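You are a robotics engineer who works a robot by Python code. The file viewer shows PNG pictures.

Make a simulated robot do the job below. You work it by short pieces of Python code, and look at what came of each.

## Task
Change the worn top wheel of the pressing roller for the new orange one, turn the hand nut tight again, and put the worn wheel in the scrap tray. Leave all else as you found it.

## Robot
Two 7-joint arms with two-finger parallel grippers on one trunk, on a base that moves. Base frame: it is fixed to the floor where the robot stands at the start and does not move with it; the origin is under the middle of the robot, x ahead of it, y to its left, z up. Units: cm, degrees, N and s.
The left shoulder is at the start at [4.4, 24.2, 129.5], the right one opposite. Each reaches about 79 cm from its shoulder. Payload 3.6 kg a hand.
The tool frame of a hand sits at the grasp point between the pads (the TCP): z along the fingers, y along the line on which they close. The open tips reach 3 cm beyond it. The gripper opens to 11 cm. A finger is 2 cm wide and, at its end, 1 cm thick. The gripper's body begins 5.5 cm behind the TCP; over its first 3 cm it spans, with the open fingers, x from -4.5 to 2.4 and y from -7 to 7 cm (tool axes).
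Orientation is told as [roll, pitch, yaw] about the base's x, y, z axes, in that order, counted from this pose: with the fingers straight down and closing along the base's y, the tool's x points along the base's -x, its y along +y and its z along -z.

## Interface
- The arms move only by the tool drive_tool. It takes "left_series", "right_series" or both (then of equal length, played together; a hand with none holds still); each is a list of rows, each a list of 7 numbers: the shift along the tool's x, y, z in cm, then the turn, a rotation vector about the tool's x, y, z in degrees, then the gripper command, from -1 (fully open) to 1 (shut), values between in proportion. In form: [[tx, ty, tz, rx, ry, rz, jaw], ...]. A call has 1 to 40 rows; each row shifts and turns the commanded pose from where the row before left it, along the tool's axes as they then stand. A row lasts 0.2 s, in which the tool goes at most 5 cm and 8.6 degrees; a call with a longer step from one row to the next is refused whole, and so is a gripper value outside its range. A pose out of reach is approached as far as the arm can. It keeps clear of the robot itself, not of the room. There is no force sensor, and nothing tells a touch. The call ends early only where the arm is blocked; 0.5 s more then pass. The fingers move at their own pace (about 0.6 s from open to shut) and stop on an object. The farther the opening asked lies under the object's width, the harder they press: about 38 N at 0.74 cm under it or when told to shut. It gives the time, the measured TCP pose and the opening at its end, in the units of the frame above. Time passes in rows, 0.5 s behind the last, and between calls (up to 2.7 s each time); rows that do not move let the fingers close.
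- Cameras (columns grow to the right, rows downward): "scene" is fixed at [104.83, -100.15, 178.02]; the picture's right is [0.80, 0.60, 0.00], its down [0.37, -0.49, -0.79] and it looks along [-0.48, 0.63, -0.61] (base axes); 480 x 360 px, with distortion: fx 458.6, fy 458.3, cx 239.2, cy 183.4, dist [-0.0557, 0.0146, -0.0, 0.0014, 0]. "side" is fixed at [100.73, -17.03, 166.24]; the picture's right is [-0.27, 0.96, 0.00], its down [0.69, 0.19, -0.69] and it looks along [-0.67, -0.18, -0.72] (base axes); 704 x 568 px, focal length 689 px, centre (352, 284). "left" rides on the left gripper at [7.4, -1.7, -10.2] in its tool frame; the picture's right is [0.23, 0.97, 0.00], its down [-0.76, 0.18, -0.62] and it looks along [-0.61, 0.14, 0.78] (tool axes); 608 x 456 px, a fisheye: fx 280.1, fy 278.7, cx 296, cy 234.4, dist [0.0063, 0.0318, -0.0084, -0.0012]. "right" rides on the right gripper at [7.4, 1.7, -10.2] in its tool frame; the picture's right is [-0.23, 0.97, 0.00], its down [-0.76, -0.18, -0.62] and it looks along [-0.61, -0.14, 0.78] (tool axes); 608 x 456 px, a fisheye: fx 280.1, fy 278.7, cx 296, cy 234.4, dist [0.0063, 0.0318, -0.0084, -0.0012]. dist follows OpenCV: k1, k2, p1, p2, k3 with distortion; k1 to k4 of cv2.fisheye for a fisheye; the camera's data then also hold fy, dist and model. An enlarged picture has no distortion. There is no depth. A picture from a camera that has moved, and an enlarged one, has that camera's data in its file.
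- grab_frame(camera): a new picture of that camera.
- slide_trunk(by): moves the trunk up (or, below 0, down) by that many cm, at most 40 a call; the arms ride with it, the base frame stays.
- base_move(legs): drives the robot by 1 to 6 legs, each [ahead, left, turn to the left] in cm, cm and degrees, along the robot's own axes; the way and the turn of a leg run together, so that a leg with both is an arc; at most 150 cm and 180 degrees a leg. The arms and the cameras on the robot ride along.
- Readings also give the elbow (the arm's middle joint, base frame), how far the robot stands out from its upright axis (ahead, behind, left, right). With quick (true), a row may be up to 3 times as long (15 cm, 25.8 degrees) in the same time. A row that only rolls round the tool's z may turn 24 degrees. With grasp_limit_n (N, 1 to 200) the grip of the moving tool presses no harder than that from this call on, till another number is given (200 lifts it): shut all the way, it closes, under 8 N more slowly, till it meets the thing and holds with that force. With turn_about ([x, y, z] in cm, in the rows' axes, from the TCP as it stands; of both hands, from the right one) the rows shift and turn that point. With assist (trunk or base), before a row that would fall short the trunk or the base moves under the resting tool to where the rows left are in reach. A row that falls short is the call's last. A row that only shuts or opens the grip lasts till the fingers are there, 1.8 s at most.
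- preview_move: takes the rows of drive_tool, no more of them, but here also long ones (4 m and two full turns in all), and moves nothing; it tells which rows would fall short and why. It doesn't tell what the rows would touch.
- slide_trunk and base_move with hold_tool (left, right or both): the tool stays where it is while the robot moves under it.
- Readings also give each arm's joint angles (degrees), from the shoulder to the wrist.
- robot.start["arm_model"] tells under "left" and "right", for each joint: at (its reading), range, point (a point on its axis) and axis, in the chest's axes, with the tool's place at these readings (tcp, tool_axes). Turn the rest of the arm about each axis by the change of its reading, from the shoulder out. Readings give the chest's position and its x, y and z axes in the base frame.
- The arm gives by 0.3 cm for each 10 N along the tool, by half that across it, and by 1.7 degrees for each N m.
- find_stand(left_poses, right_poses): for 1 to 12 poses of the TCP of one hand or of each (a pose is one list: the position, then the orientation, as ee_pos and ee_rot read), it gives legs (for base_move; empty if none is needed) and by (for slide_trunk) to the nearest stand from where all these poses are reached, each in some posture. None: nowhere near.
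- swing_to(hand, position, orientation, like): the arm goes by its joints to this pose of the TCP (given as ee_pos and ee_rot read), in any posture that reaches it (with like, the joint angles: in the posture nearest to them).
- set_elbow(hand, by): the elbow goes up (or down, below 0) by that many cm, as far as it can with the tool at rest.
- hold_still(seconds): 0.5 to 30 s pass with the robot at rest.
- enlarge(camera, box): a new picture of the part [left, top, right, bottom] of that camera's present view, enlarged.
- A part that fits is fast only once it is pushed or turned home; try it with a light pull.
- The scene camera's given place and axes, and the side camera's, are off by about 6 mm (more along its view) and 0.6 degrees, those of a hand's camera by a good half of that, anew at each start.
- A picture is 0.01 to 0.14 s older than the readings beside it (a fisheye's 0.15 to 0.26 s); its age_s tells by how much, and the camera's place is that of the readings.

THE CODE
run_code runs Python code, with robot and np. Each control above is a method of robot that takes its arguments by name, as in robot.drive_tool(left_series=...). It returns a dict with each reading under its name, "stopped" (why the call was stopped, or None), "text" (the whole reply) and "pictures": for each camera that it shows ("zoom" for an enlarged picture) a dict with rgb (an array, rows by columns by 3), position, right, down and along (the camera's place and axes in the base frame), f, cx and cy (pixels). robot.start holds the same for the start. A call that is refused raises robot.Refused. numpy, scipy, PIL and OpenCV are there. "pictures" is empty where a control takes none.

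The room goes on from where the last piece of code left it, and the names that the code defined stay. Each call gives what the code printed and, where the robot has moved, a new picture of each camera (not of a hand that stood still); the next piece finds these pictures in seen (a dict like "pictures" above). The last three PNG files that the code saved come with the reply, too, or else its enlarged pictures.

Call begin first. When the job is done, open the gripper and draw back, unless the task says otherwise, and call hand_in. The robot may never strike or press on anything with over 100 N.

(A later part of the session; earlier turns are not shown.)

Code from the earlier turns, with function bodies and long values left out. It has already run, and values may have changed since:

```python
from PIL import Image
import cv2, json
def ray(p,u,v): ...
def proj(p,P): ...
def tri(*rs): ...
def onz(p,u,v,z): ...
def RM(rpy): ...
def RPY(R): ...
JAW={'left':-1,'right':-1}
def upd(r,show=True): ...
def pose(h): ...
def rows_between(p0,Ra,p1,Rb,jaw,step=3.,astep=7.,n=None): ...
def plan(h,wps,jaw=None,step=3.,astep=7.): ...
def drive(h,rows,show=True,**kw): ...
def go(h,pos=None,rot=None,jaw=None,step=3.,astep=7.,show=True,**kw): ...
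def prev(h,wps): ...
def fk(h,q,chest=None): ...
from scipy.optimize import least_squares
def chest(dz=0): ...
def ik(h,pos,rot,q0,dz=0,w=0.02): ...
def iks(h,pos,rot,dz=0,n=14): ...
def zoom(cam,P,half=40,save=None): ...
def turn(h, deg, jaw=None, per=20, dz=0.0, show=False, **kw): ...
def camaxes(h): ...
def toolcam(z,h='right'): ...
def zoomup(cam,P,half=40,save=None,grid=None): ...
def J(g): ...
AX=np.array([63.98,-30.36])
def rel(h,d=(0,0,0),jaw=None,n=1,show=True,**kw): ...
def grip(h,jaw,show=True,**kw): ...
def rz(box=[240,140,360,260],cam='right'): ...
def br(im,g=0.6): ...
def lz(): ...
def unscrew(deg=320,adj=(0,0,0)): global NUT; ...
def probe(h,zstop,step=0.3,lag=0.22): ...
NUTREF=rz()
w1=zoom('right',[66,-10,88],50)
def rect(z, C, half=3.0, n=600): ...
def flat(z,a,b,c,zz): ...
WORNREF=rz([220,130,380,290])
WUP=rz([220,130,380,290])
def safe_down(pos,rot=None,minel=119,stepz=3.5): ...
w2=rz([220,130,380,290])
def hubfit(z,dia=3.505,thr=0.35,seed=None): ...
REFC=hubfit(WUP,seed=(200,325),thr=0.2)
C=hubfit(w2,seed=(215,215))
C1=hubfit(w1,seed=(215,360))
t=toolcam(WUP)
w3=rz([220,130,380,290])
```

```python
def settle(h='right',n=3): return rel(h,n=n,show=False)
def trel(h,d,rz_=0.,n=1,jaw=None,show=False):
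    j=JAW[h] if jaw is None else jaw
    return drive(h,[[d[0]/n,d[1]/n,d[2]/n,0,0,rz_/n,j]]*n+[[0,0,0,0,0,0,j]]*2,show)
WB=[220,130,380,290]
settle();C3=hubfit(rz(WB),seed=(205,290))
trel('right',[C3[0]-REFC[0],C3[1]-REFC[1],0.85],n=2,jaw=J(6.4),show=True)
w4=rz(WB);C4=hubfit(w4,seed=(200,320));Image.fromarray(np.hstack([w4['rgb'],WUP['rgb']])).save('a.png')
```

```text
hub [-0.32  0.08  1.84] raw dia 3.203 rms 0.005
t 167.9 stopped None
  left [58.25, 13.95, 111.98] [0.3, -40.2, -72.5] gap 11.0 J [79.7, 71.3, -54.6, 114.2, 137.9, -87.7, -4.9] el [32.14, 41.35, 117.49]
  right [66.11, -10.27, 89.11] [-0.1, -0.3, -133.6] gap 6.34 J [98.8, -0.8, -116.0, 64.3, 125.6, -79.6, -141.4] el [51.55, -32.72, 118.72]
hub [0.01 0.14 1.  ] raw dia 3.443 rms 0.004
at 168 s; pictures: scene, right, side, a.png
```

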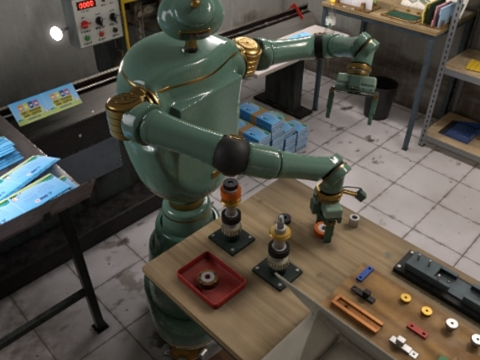

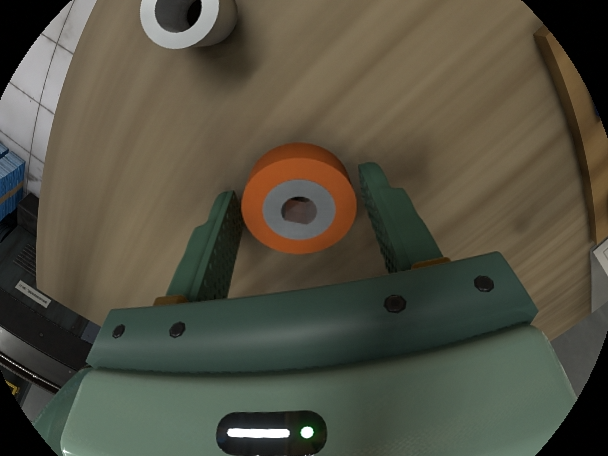

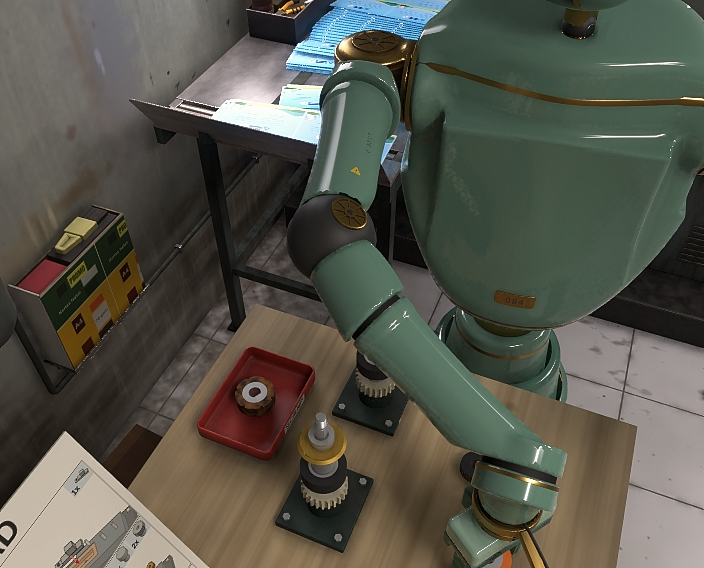

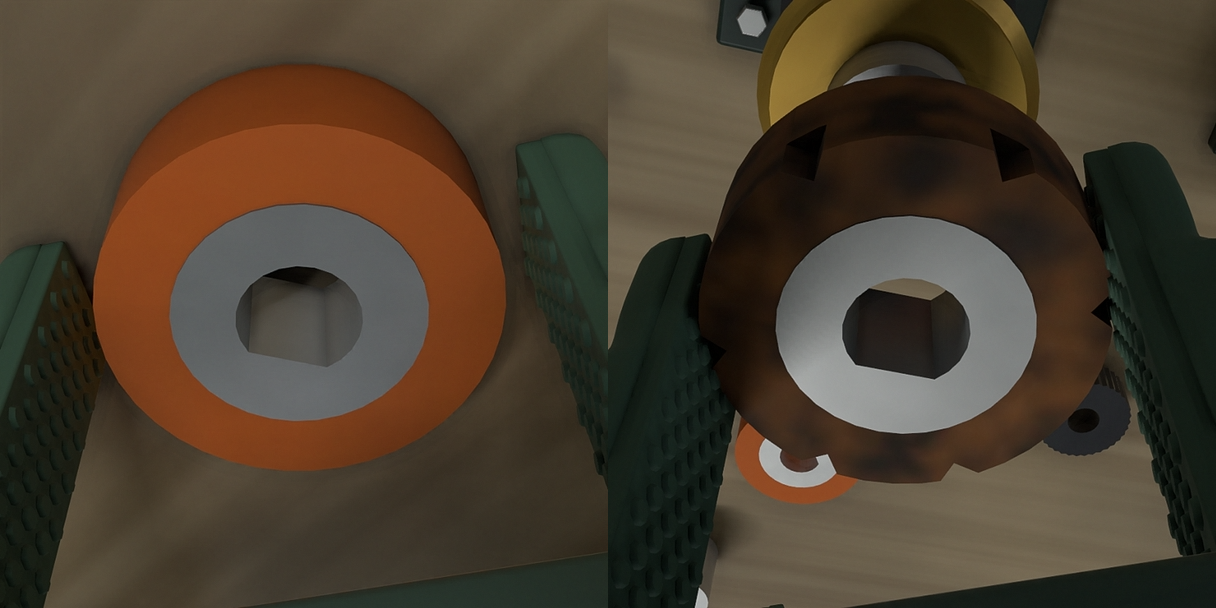

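```python
grip('right',1)
rel('right',[0,0,2],n=2,show=False)
w5=rz(WB);hubfit(w5,seed=(200,320))
r=rel('right',[0,0,22],n=8)
turn('right',-118,per=14,show=False)
r=go('right',[*AX,113],[0,0,108.3],step=2.5)
settle()
w6=rz(WB);C6=hubfit(w6,seed=(200,320));Image.fromarray(np.hstack([w6['rgb'],WUP['rgb']])).save('a.png')
```

```text
t 168.8 stopped None
  left [58.26, 13.97, 112.0] [0.3, -40.2, -72.6] gap 11.0 J [79.7, 71.3, -54.6, 114.2, 137.9, -87.8, -4.9] el [32.14, 41.35, 117.49]
  right [66.13, -10.29, 89.1] [0.0, 0.0, -133.8] gap 5.29 J [98.9, -0.6, -116.0, 64.7, 125.2, -79.3, -141.2] el [51.22, -32.87, 118.5]
hub [0.03 0.11 0.95] raw dia 3.457 rms 0.004
t 171.7 stopped None
  left [58.27, 13.97, 111.99] [0.3, -40.2, -72.6] gap 11.0 J [79.0, 71.3, -54.8, 114.1, 137.3, -87.2, -5.5] el [32.04, 41.59, 117.31]
  right [66.3, -10.1, 113.02] [0.0, 0.0, -133.8] gap 5.29 J [121.1, 1.1, -105.3, 63.1, 151.5, -107.0, -133.7] el [49.15, -33.39, 131.76]
t 176.4 stopped None
  left [58.28, 13.97, 112.01] [0.3, -40.2, -72.6] gap 11.0 J [79.5, 71.4, -55.7, 114.1, 137.2, -86.7, -5.9] el [31.87, 41.56, 117.44]
  right [63.96, -30.49, 112.98] [0.0, -0.1, 108.2] gap 5.29 J [125.5, 36.0, -108.1, 92.4, 146.3, -107.0, -21.5] el [43.8, -51.83, 131.93]
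hub [0.04 0.11 0.94] raw dia 3.462 rms 0.004
at 177 s; pictures: scene, right, side, a.png
```

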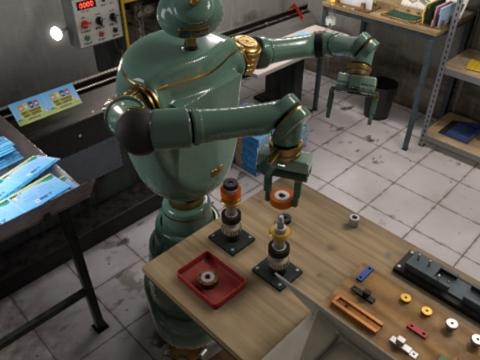

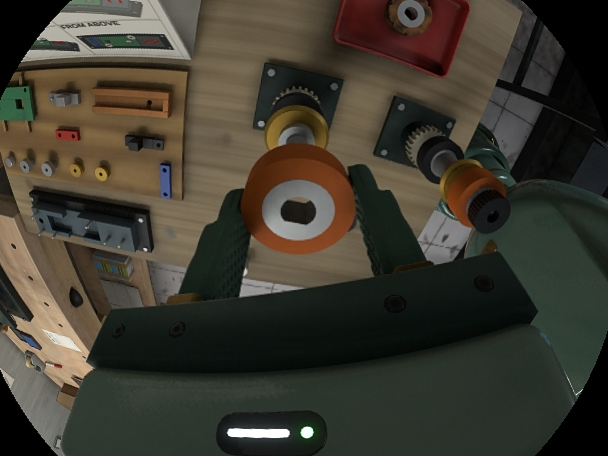

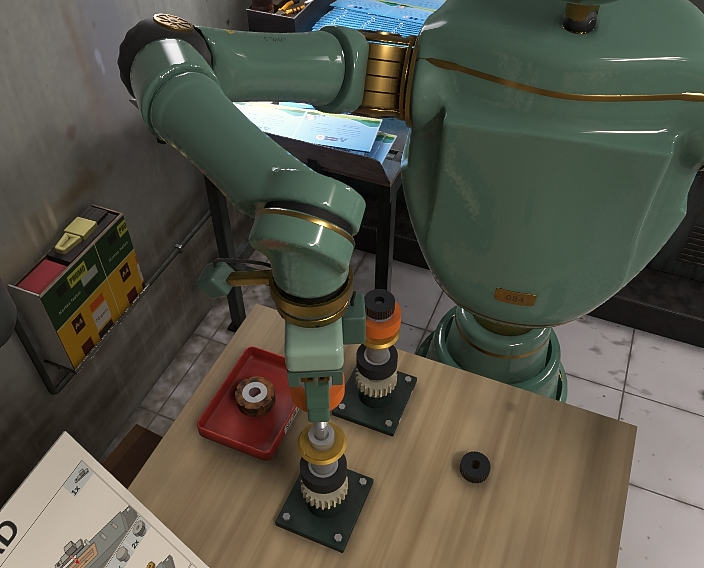

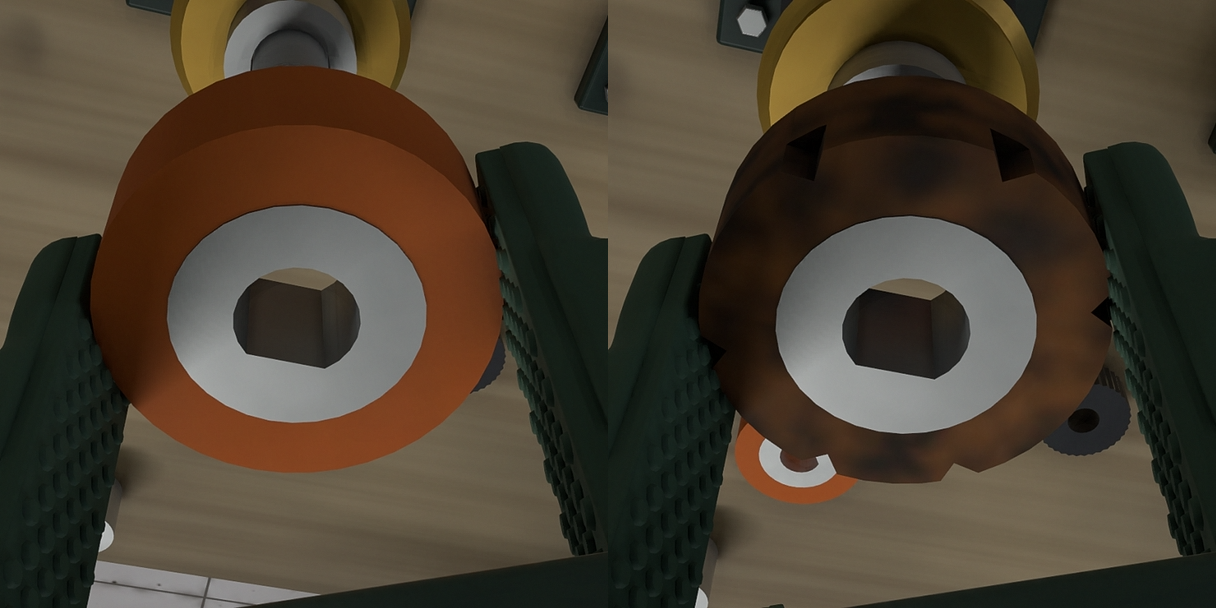

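```python
r=go('left',[59.8,-17,104.3],[0,-55,-72],show=False)
r=go('right',[63.98,-30.33,109.2],[0,0,108.3],step=1.2);settle()
def goldfit(z,zguess,dia=5.45,dbg=False):
    im=cv2.GaussianBlur(z['rgb'],(3,3),0);hsv=cv2.cvtColor(im,cv2.COLOR_RGB2HSV).astype(int)
    m=((hsv[...,0]>=17)&(hsv[...,0]<=30)&(hsv[...,1]>150)&(hsv[...,2]>35)).astype(np.uint8)
    m=cv2.morphologyEx(m,cv2.MORPH_OPEN,np.ones((3,3),np.uint8))
    cs,_=cv2.findContours(m,cv2.RETR_EXTERNAL,cv2.CHAIN_APPROX_NONE)
    c=np.vstack([k[:,0] for k in cs if len(k)>150]);c=c[(c[:,1]>2)][::2]
    t=toolcam(z);P=np.array([onz(t,u+.5,v+.5,zguess) for u,v in c])[:,:2]
    rr=np.linalg.norm(P-[0,0.1],axis=1);k=np.abs(rr-dia/2)<0.3;P=P[k]
    s=least_squares(lambda x:np.linalg.norm(P-x[:2],axis=1)-x[2],[0,0.1,dia/2],loss='cauchy',f_scale=0.015)
    kk=dia/2/s.x[2];C=t['position']+kk*(np.r_[s.x[:2],zguess]-t['position'])
    print('gold at zguess',zguess,np.round(s.x,3).tolist(),'scaled',np.round(C,3).tolist(),'n',len(P),'med',np.median(np.abs(s.fun)).round(3))
    return s.x
goldfit(WORNREF,4.65);goldfit(WUP,8.6)
w7=rz(WB);goldfit(w7,pose('right')[0][2]-100.42)
a=zoomup('left',[*AX,104],60,None,range(100,109))
Image.fromarray(np.hstack([w7['rgb'],WUP['rgb']])).save('a.png');Image.fromarray(br(a['rgb'])).save('b.png')
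c=robot.enlarge(camera='side',box=[262,375,382,475])
```

```text
t 181.8 stopped None
  left [59.98, -17.0, 104.34] [-0.1, -54.7, -72.1] gap 11.0 J [72.2, 26.8, -67.0, 112.6, 82.7, -62.4, 24.0] el [46.57, 24.63, 107.62]
  right [63.89, -30.31, 109.44] [0.0, -0.1, 108.2] gap 5.29 J [122.6, 36.9, -107.8, 94.9, 141.8, -103.8, -21.2] el [44.66, -52.2, 129.31]
gold at zguess 4.65 [-0.007, 0.079, 2.724] scaled [-0.009, 0.079, 4.653] n 198 med 0.005
gold at zguess 8.6 [0.037, 0.036, 2.74] scaled [0.078, 0.045, 8.497] n 141 med 0.007
gold at zguess 9.030000000000001 [0.002, 0.06, 2.743] scaled [0.051, 0.071, 8.902] n 130 med 0.008
at 183 s; pictures: scene, right, left, side, a.png, b.png
```

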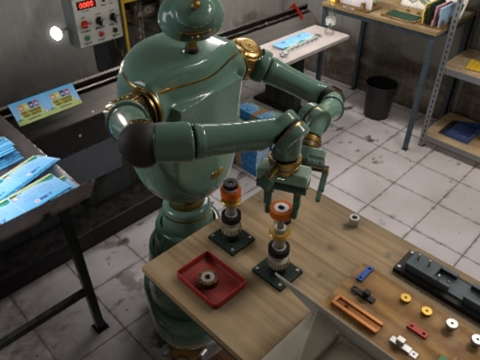

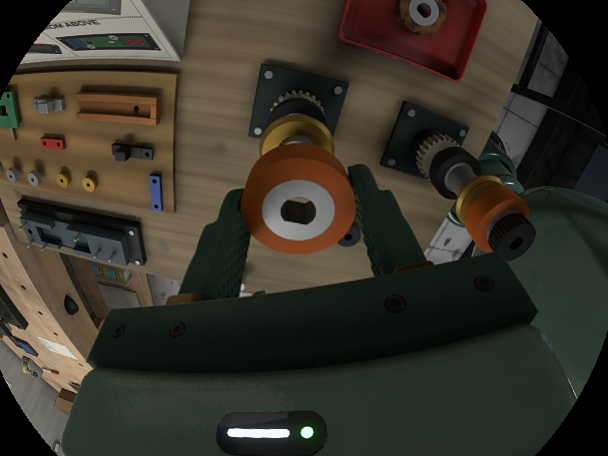

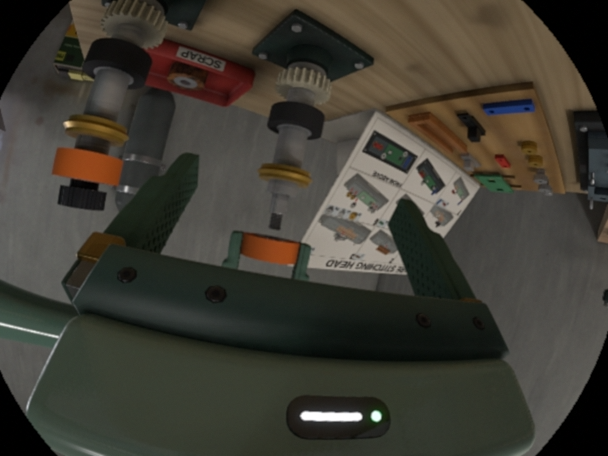

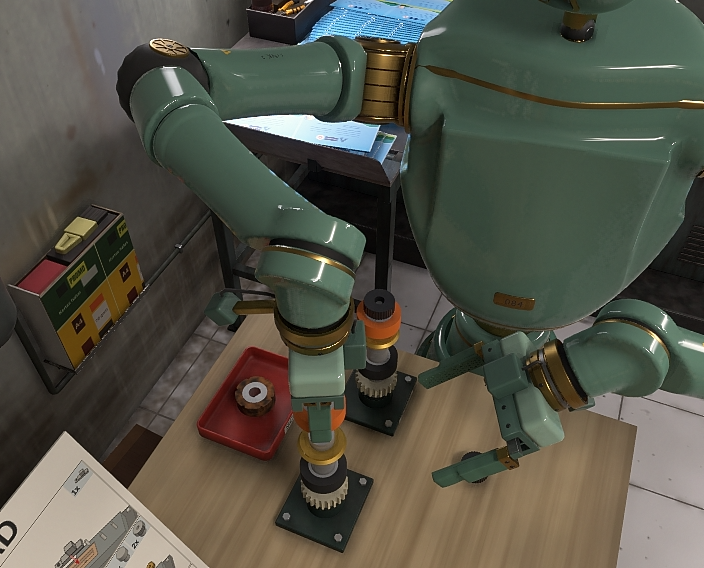

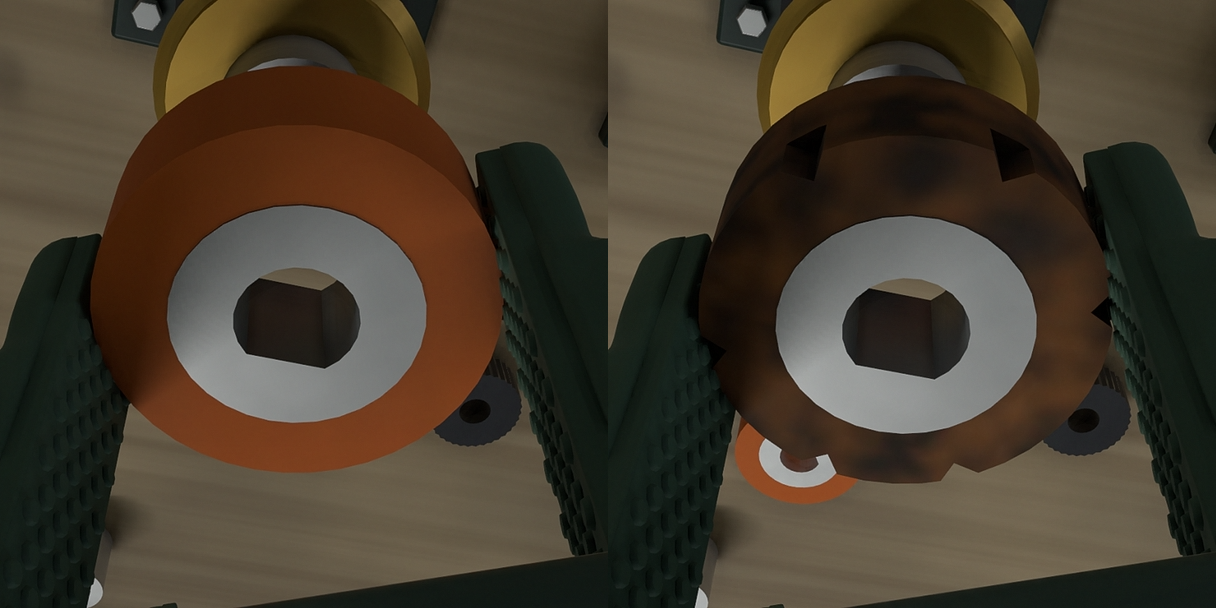

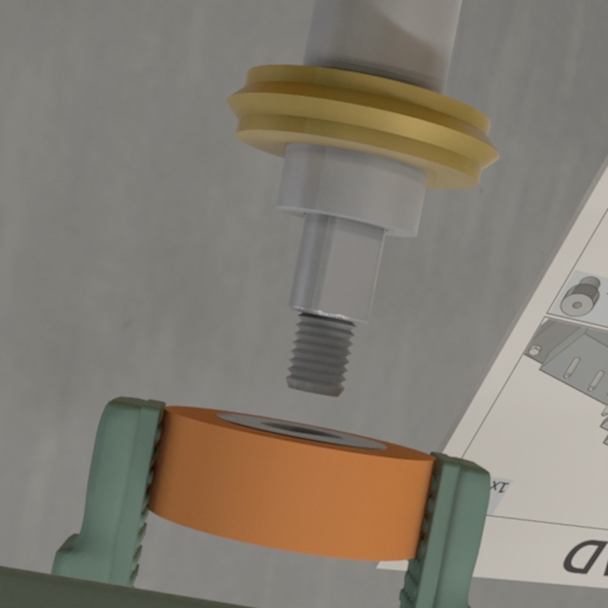

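```python
ims=[]
for dz in(0.6,0.6,0.6):
    r=trel('right',[0,0,dz],n=3);w=rz(WB);print(r['right_ee_pos'],r['right_ee_rot'],r['stopped'])
    goldfit(w,r['right_ee_pos'][2]-100.5);hubfit(w,seed=(200,320))
a=zoomup('left',[*AX,104],60,None,range(100,109))
Image.fromarray(br(np.hstack([a['rgb'],w['rgb']]))).save('a.png')
```

```text
[63.97, -30.34, 108.59] [0.0, -0.1, 108.2] None
gold at zguess 8.090000000000003 [0.05, 0.115, 2.697] scaled [-0.028, 0.098, 8.283] n 148 med 0.008
hub [0.04 0.11 0.93] raw dia 3.464 rms 0.004
[63.91, -30.34, 107.94] [0.0, -0.1, 108.2] None
gold at zguess 7.439999999999998 [0.081, 0.159, 2.713] scaled [0.048, 0.152, 7.52] n 165 med 0.011
hub [0.04 0.11 0.93] raw dia 3.463 rms 0.004
[64.09, -30.28, 107.44] [-0.1, 0.3, 108.2] None
gold at zguess 6.939999999999998 [0.013, 0.23, 2.718] scaled [-0.007, 0.227, 6.986] n 179 med 0.011
hub [0.04 0.11 0.93] raw dia 3.463 rms 0.004
at 186 s; pictures: scene, right, side, a.png
```

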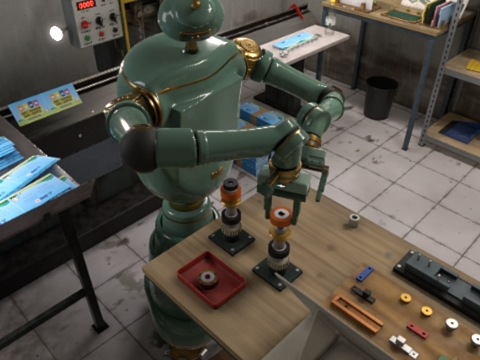

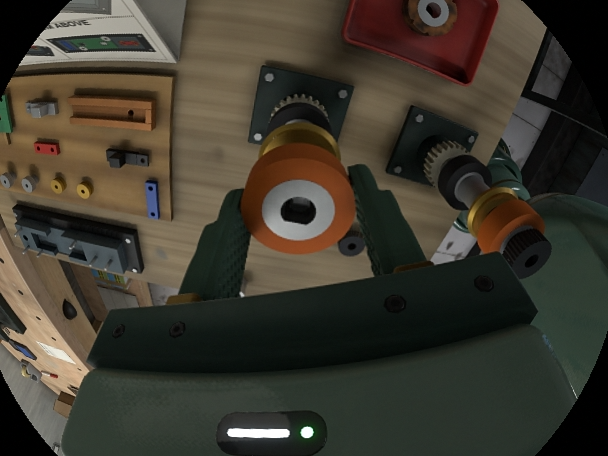

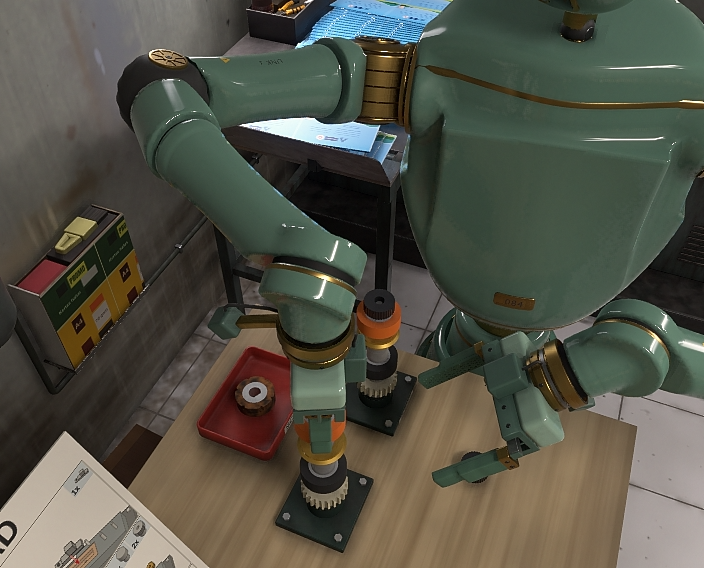

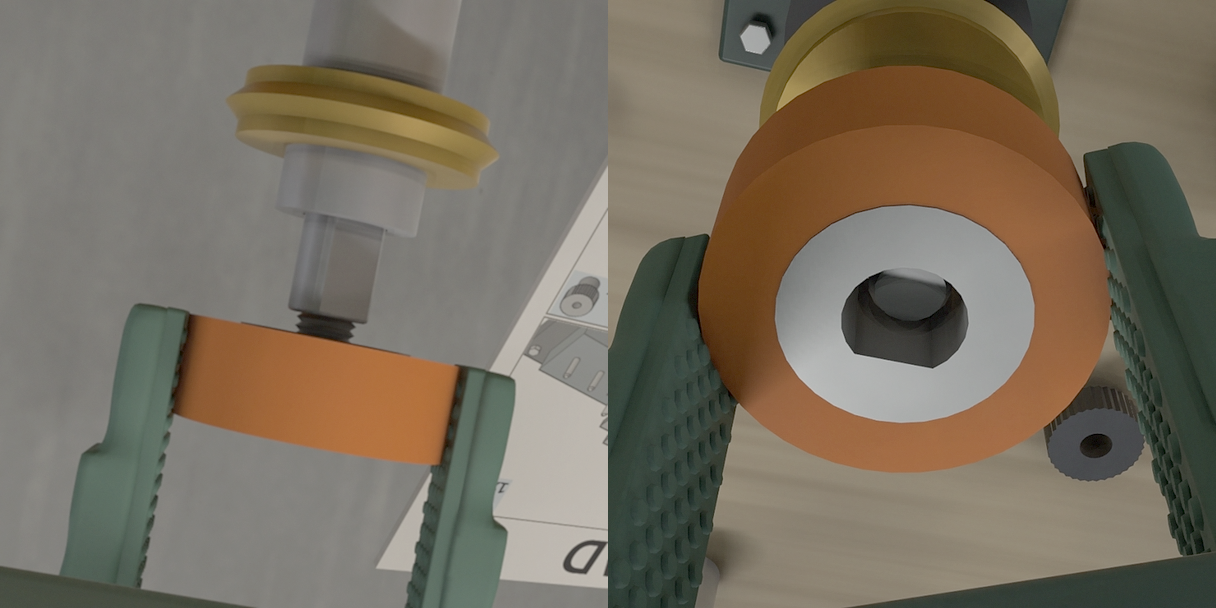

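```python
def gm():
    w=rz(WB);zz=pose('right')[0][2]-100.45;x=goldfit(w,zz);k=2.725/x[2]
    return np.array([7.4+k*(x[0]-7.4),1.7+k*(x[1]-1.7),-10.2+k*(zz+10.2)]),w
settle();g,w=gm()
for i in range(3):
    e=g[:2]-[0.04,0.08]
    if np.abs(e).max()<0.035: break
    r=trel('right',[e[0]*0.8,e[1]*0.9,0]);settle(n=1);g,w=gm()
a=zoomup('left',[*AX,104],60,None,range(100,109))
Image.fromarray(br(np.hstack([a['rgb'],w['rgb']]))).save('a.png')
```

```text
gold at zguess 7.009999999999991 [0.0, 0.218, 2.723] scaled [-0.005, 0.216, 7.022] n 169 med 0.011
gold at zguess 6.959999999999994 [0.024, 0.144, 2.725] scaled [0.025, 0.144, 6.957] n 178 med 0.011
gold at zguess 6.769999999999996 [0.106, 0.083, 2.708] scaled [0.062, 0.073, 6.873] n 174 med 0.011
at 189 s; pictures: scene, side, a.png
```

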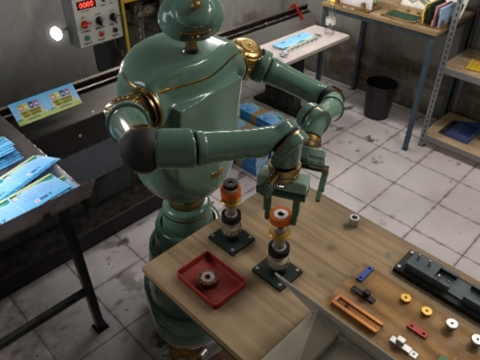

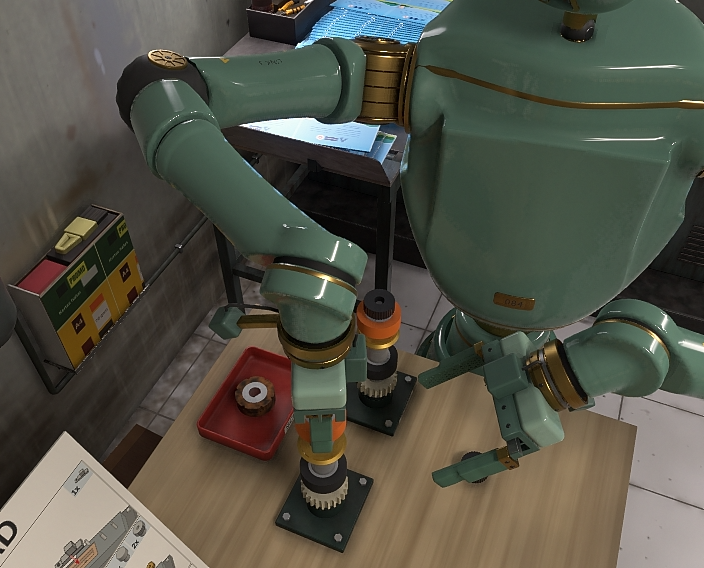

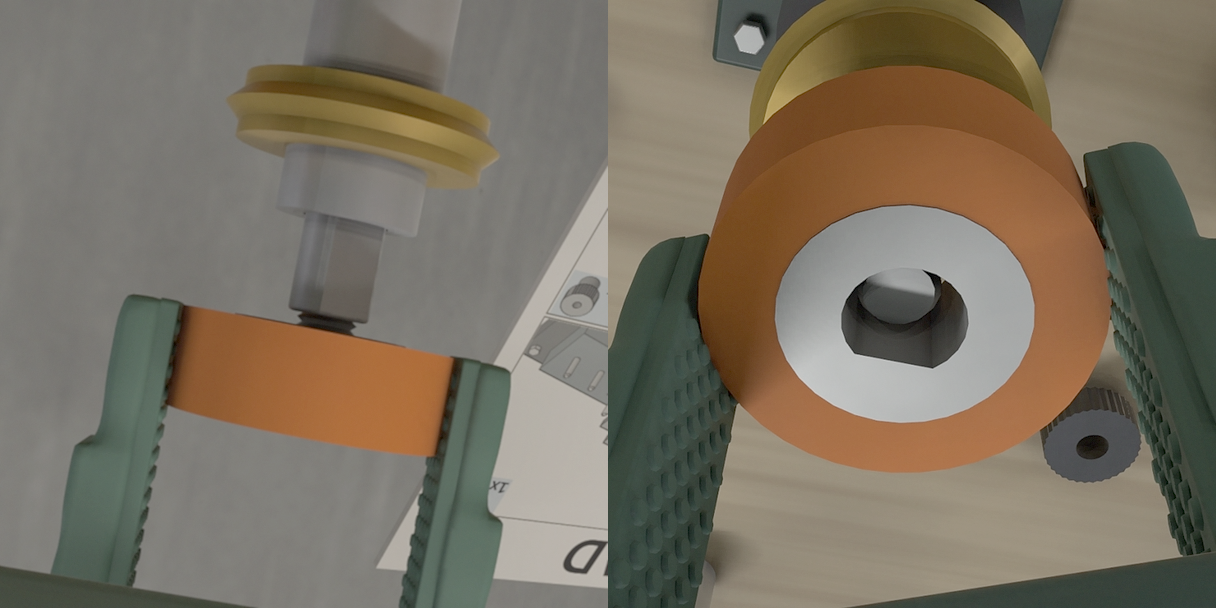

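```python
trel('right',[0,-0.06,0]);g,w=gm()
for dz in(0.3,0.3):
    r=trel('right',[0,0,dz],n=2);print(r['right_ee_pos'],r['right_ee_rot'],r['stopped']);g,w=gm();hubfit(w,seed=(200,320))
a=zoomup('left',[*AX,104],60,None,range(100,109))
Image.fromarray(br(np.hstack([a['rgb'],w['rgb']]))).save('a.png')
```

```text
gold at zguess 6.769999999999996 [0.109, 0.086, 2.708] scaled [0.063, 0.076, 6.879] n 177 med 0.01
[63.77, -30.31, 107.19] [-0.1, 0.2, 108.3] None
gold at zguess 6.739999999999995 [0.085, -0.011, 2.729] scaled [0.097, -0.009, 6.713] n 162 med 0.008
hub [0.04 0.11 0.93] raw dia 3.463 rms 0.004
[63.86, -30.29, 106.88] [-0.2, 0.2, 108.2] None
gold at zguess 6.429999999999993 [0.082, 0.057, 2.722] scaled [0.074, 0.055, 6.447] n 182 med 0.009
hub [0.04 0.11 0.93] raw dia 3.463 rms 0.004
at 191 s; pictures: scene, right, side, a.png
```

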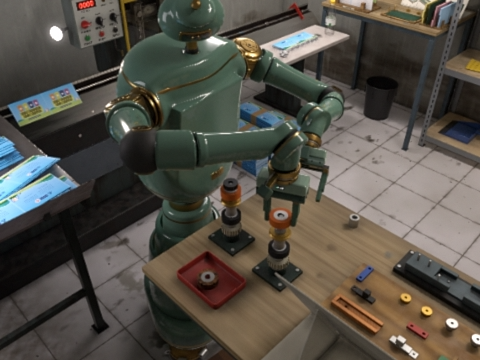

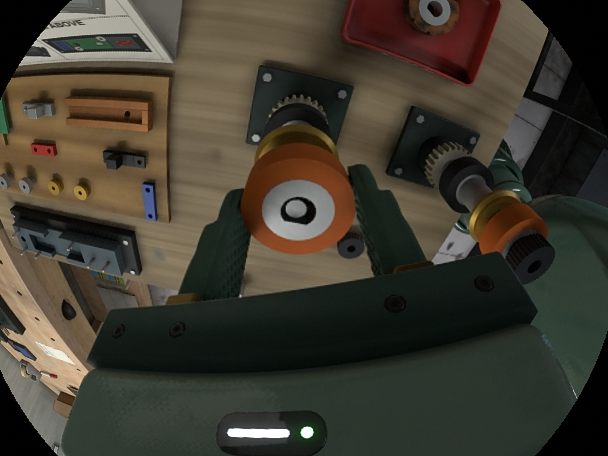

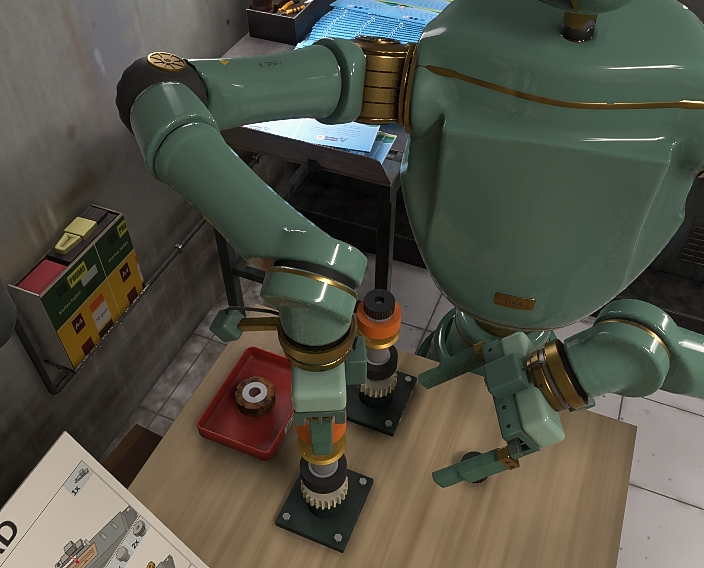

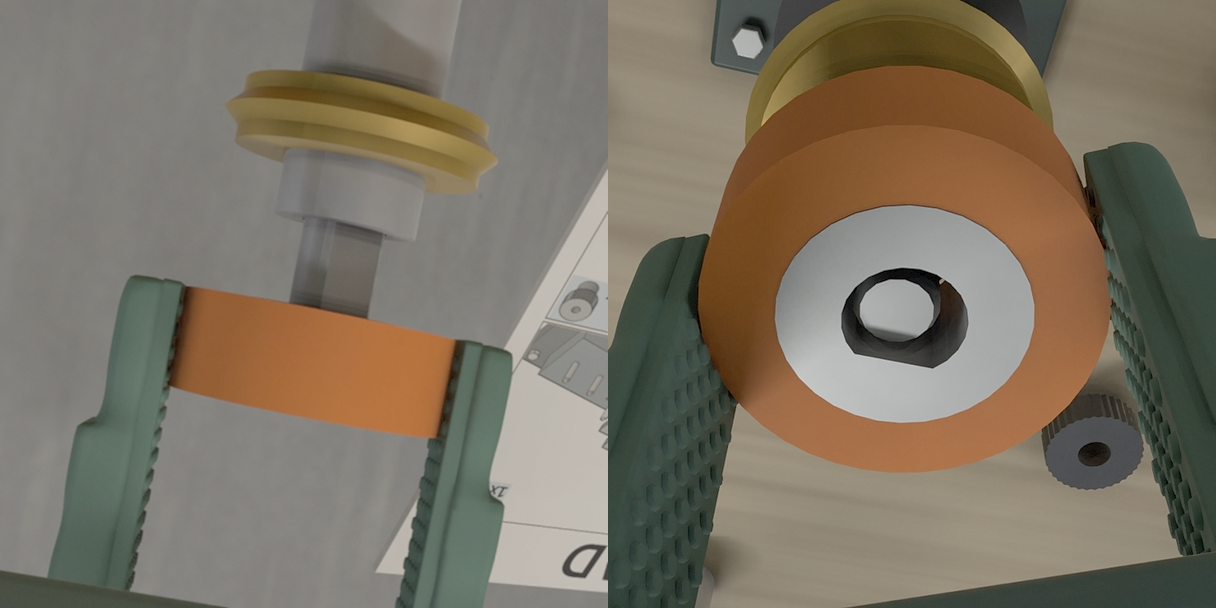

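```python
zprev=g[2]
for i,dz in enumerate((0.4,0.4,0.4)):
    r=trel('right',[0,-0.05 if i==0 else 0,dz],n=2);print(r['right_ee_pos'],r['right_ee_rot'],r['stopped']);g,w=gm();hubfit(w,seed=(200,320))
    if zprev-g[2]<0.18: print('not following');break
    zprev=g[2]
a=zoomup('left',[*AX,104],60,None,range(100,109))
Image.fromarray(br(np.hstack([a['rgb'],w['rgb']]))).save('a.png')
```

```text
[63.97, -30.24, 106.52] [-0.2, 0.3, 108.2] None
gold at zguess 6.069999999999993 [0.048, 0.102, 2.741] scaled [0.092, 0.112, 5.974] n 218 med 0.009
hub [0.04 0.11 0.93] raw dia 3.463 rms 0.004
[63.88, -30.24, 106.07] [-0.4, 0.4, 108.2] None
gold at zguess 5.61999999999999 [0.107, 0.115, 2.722] scaled [0.098, 0.113, 5.64] n 269 med 0.008
hub [0.04 0.11 0.93] raw dia 3.464 rms 0.004
[63.95, -30.18, 105.64] [-0.3, 0.3, 108.2] None
gold at zguess 5.189999999999998 [0.093, 0.088, 2.718] scaled [0.075, 0.084, 5.228] n 217 med 0.005
hub [0.04 0.11 0.93] raw dia 3.464 rms 0.004
at 194 s; pictures: scene, right, side, a.png
```

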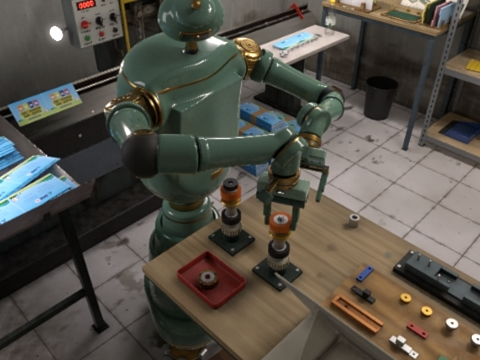

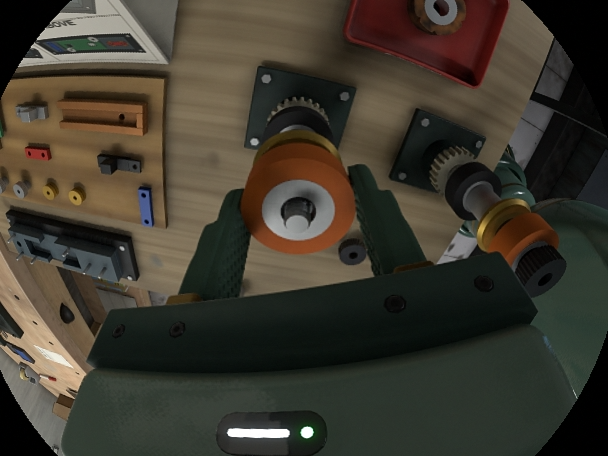

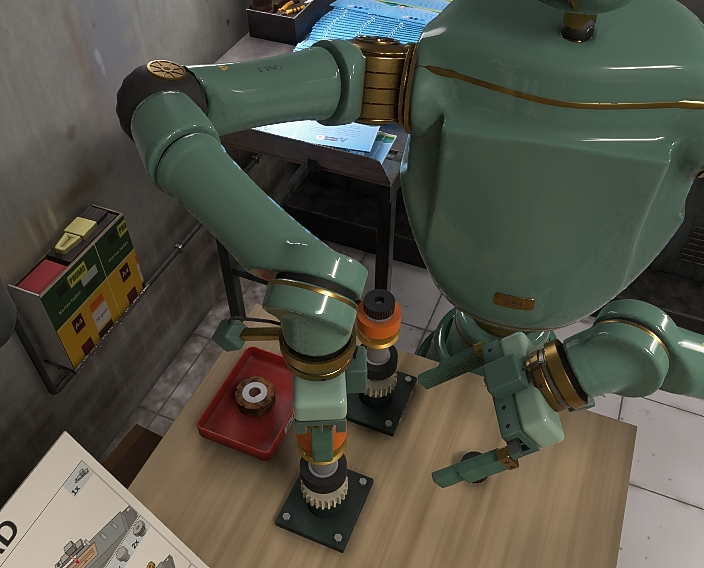

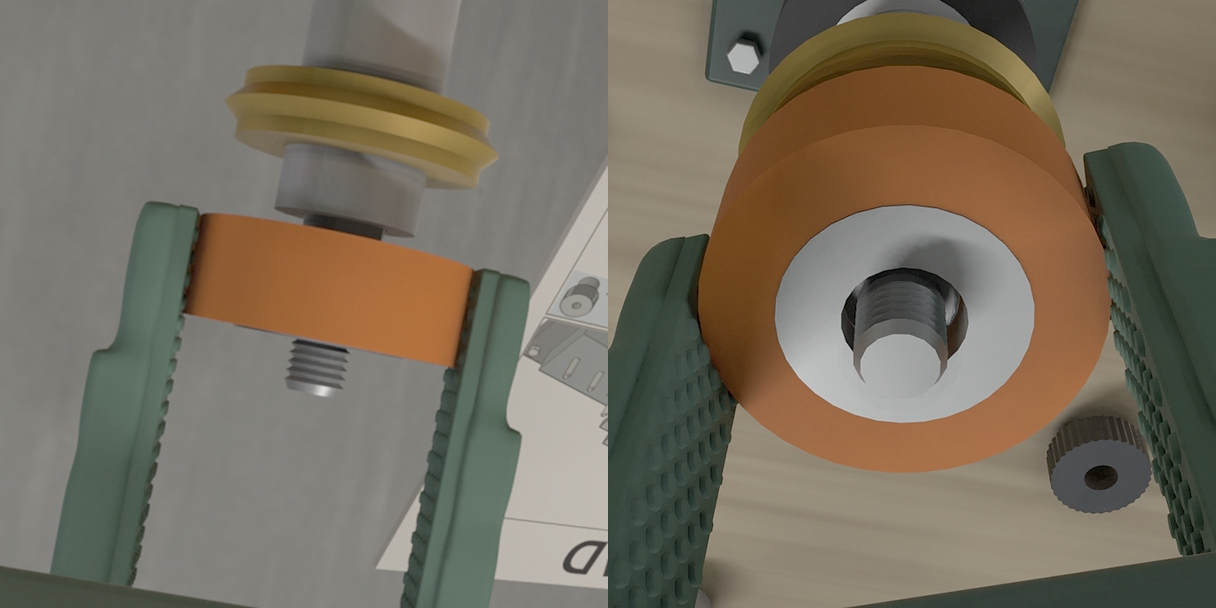

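```python
for dz in(0.35,0.3):
    r=trel('right',[0,0,dz],n=2);print(r['right_ee_pos'],r['right_ee_rot'],r['stopped']);g,w=gm()
trel('right',[0,0,-0.15])
grip('right',J(7),show=False)
rel('right',[0,0,8],n=4);settle()
a=zoomup('left',[*AX,104],60,None,range(100,109))
b=zoom('right',[*AX,104.1],45)
Image.fromarray(br(np.hstack([a['rgb'],b['rgb']]))).save('a.png')
```

```text
[63.93, -30.14, 105.22] [-0.2, 0.3, 108.2] None
gold at zguess 4.769999999999996 [0.157, 0.1, 2.694] scaled [0.074, 0.082, 4.943] n 219 med 0.005
[63.91, -30.18, 105.19] [-0.4, 0.2, 108.2] None
gold at zguess 4.739999999999995 [0.14, 0.094, 2.702] scaled [0.078, 0.08, 4.867] n 224 med 0.006
t 198.1 stopped None
  left [59.93, -16.99, 104.46] [-0.1, -54.8, -72.0] gap 11.0 J [71.4, 26.8, -67.2, 112.1, 82.3, -61.9, 23.3] el [46.26, 24.5, 107.84]
  right [64.07, -30.4, 113.23] [-0.2, 0.2, 108.2] gap 6.98 J [126.0, 35.8, -107.4, 92.1, 146.8, -108.2, -20.7] el [44.32, -51.6, 131.43]
at 199 s; pictures: scene, right, side, a.png
```

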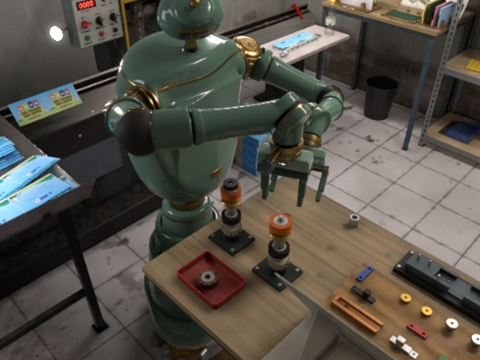

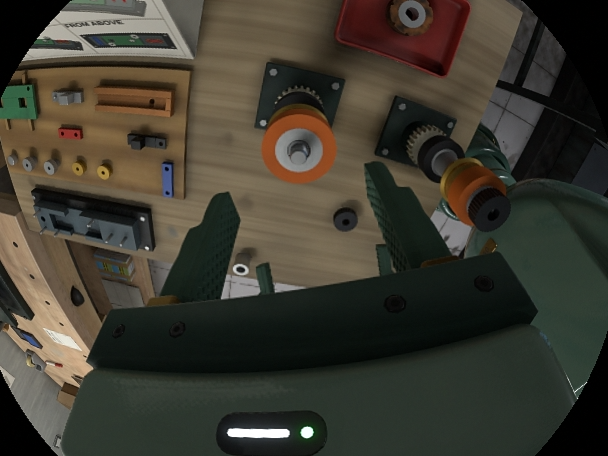

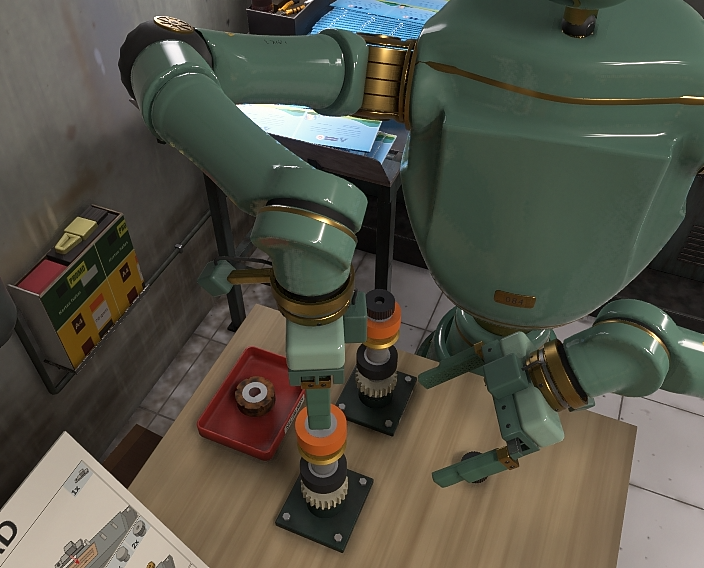

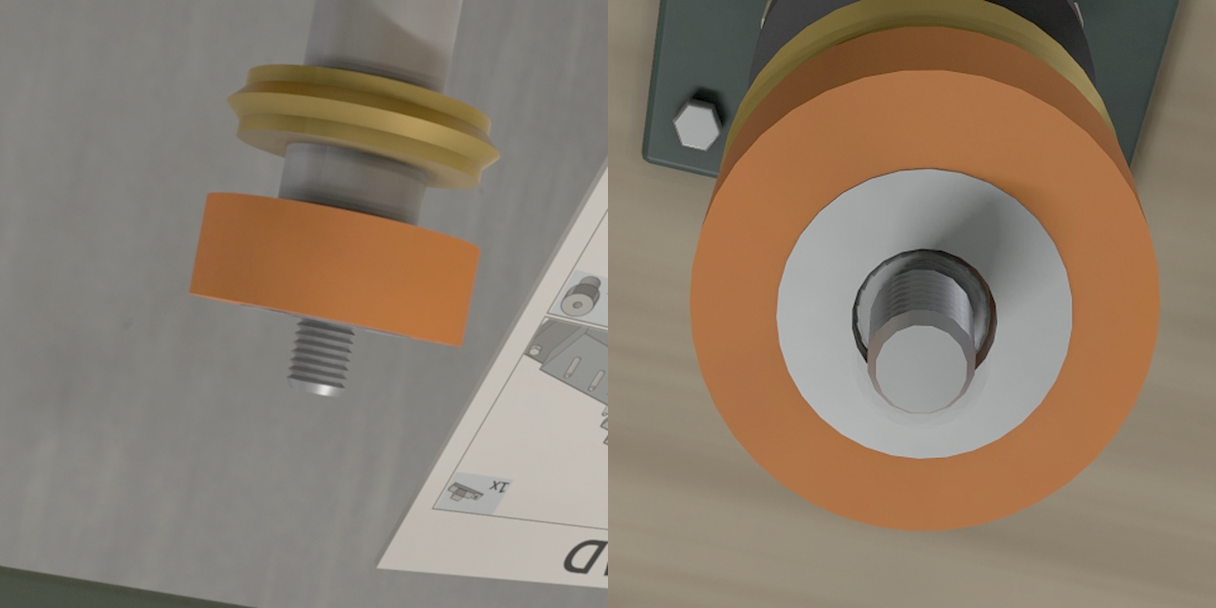

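```python
r=go('left',[58,14,112],[0,-40,-72],show=False)
turn('right',-108,show=True)
r=go('right',[54.9,-13.1,113],[0,0,0],jaw=J(6),step=2.5)
safe_down([54.9,-13.1,92],[0,0,0],minel=121,stepz=4.5)
settle();n1=rz();Image.fromarray(br(np.hstack([n1['rgb'],NUTREF['rgb']]))).save('a.png')
```

```text
t 203.2 stopped None
  left [58.0, 13.93, 111.65] [-0.1, -40.4, -71.6] gap 11.0 J [79.4, 72.1, -55.4, 115.1, 137.1, -86.2, -5.0] el [31.72, 41.72, 116.96]
  right [64.0, -30.25, 113.18] [-0.1, 0.0, 0.0] gap 6.98 J [135.9, 31.9, -122.1, 92.1, 150.9, -96.8, 78.0] el [42.91, -49.9, 135.37]
t 205.3 stopped None
  left [57.97, 14.07, 111.64] [-0.1, -40.4, -71.6] gap 11.0 J [79.5, 72.2, -55.4, 115.2, 137.2, -86.2, -5.0] el [31.38, 41.54, 117.33]
  right [54.34, -12.99, 112.86] [0.0, -0.4, 0.4] gap 5.98 J [139.6, 11.6, -114.9, 101.0, 153.6, -85.1, 98.2] el [44.08, -39.27, 139.16]
[55.0, -13.43, 108.4] [0.0, -0.1, -0.1] el [45.8, -39.04, 136.72] [134.6, 11.0, -117.2, 102.4, 146.3, -79.6, 98.6]
[55.09, -13.02, 104.0] [0.0, 0.6, -0.2] el [47.49, -38.2, 134.84] [129.7, 9.7, -119.4, 103.3, 139.9, -74.5, 99.3]
[54.67, -13.13, 99.38] [-0.1, -0.2, 0.3] el [48.7, -37.75, 132.46] [125.2, 8.2, -122.2, 104.8, 131.6, -68.9, 101.1]
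[55.23, -12.94, 94.85] [-0.1, 0.0, -0.1] el [49.69, -36.63, 129.44] [119.7, 6.3, -125.0, 102.5, 125.5, -65.1, 101.8]
[54.99, -13.34, 91.93] [-0.1, 0.0, -0.2] el [50.18, -36.37, 127.62] [116.4, 5.7, -127.2, 102.2, 120.6, -62.1, 102.8]
at 212 s; pictures: scene, right, left, side, a.png
```

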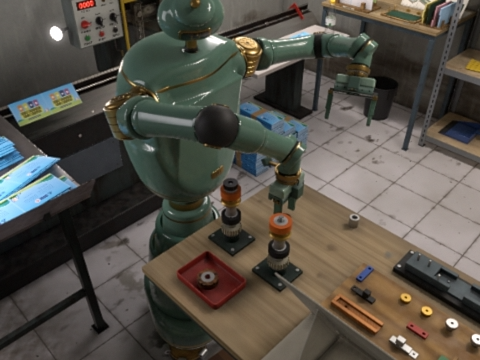

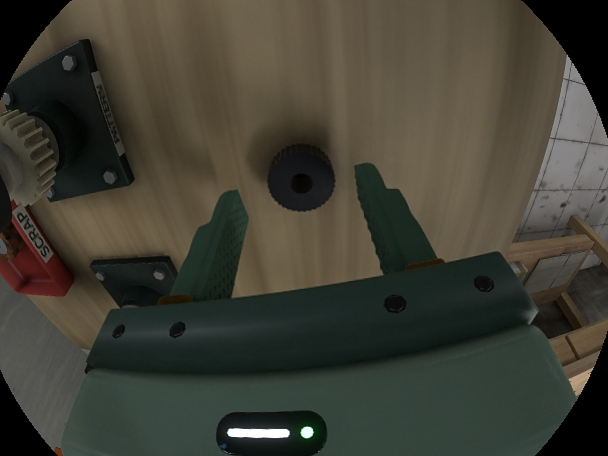

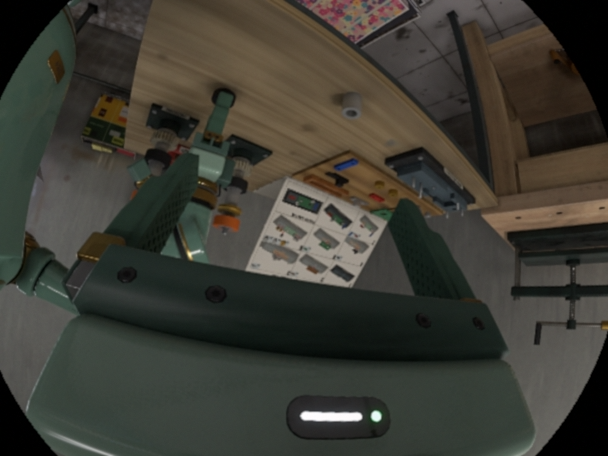

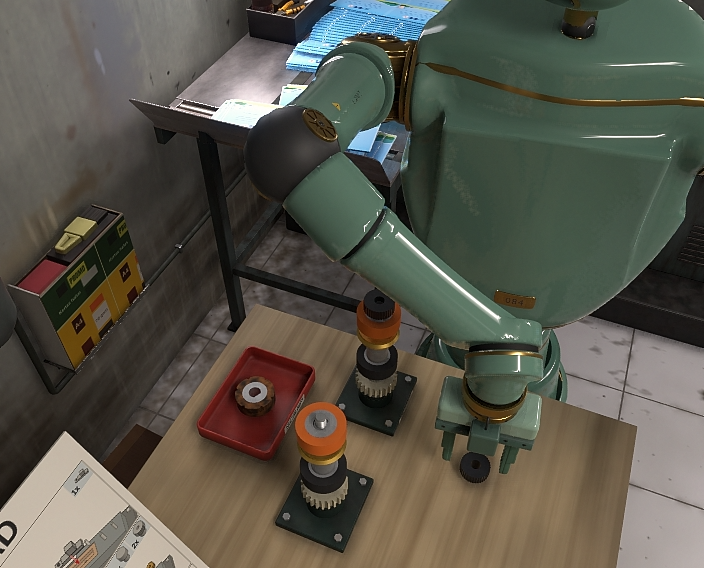

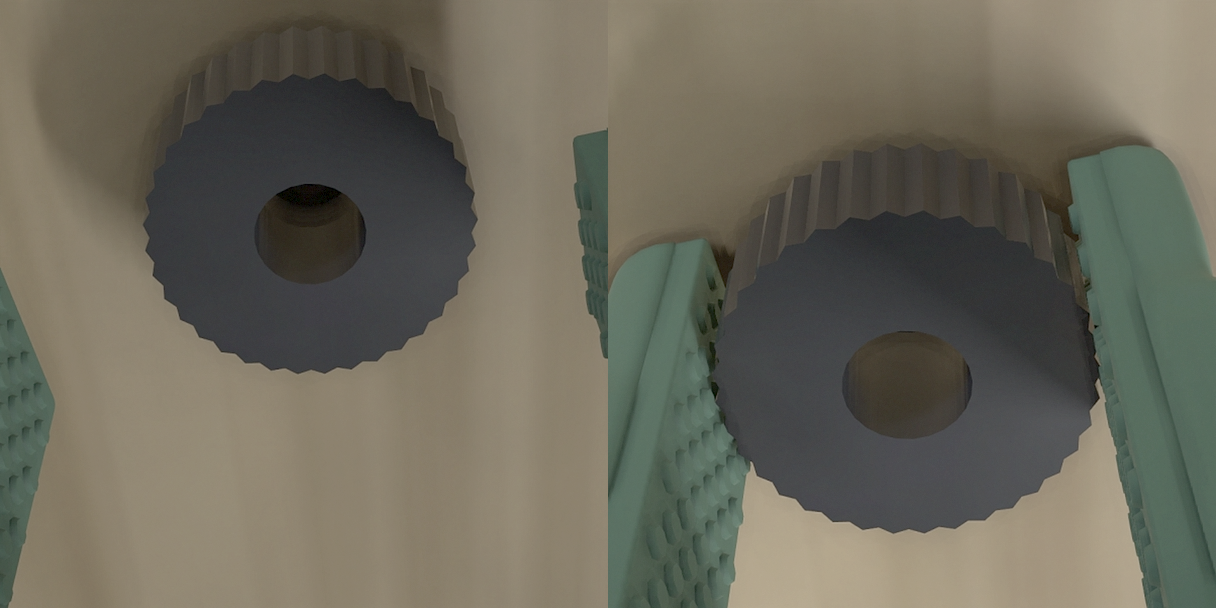

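```python
tr,tn=toolcam(NUTREF),toolcam(n1)
ref=onz(tr,299,385,1.1);dref=np.linalg.norm(onz(tr,842-608,385,1.1)-onz(tr,972-608,385,1.1))
zz=1.1+pose('right')[0][2]-89.05
cur=onz(tn,310.5,234,zz);dcur=np.linalg.norm(onz(tn,255,234,zz)-onz(tn,366,234,zz))
print(ref,dref,cur,dcur,pose('right')[0])
e=cur-ref
trel('right',[e[0],e[1],e[2]-0.05],n=4,jaw=J(5.2),show=True);settle(n=1)
n2=rz();Image.fromarray(br(np.hstack([n2['rgb'],NUTREF['rgb']]))).save('a.png')
```

```text
[-0.2  0.1  1.1] 1.3210587052195497 [-0.08  0.29  4.01] 1.307696936823166 [ 54.99 -13.35  91.96]
t 212.9 stopped None
  left [57.98, 14.06, 111.64] [-0.1, -40.4, -71.6] gap 11.0 J [79.4, 72.2, -55.4, 115.2, 137.2, -86.2, -5.0] el [31.38, 41.54, 117.33]
  right [54.71, -13.13, 89.01] [-0.1, 0.0, -0.1] gap 5.2 J [112.9, 4.1, -128.8, 100.6, 116.7, -59.9, 103.9] el [50.75, -35.35, 125.81]
at 213 s; pictures: scene, right, side, a.png
```

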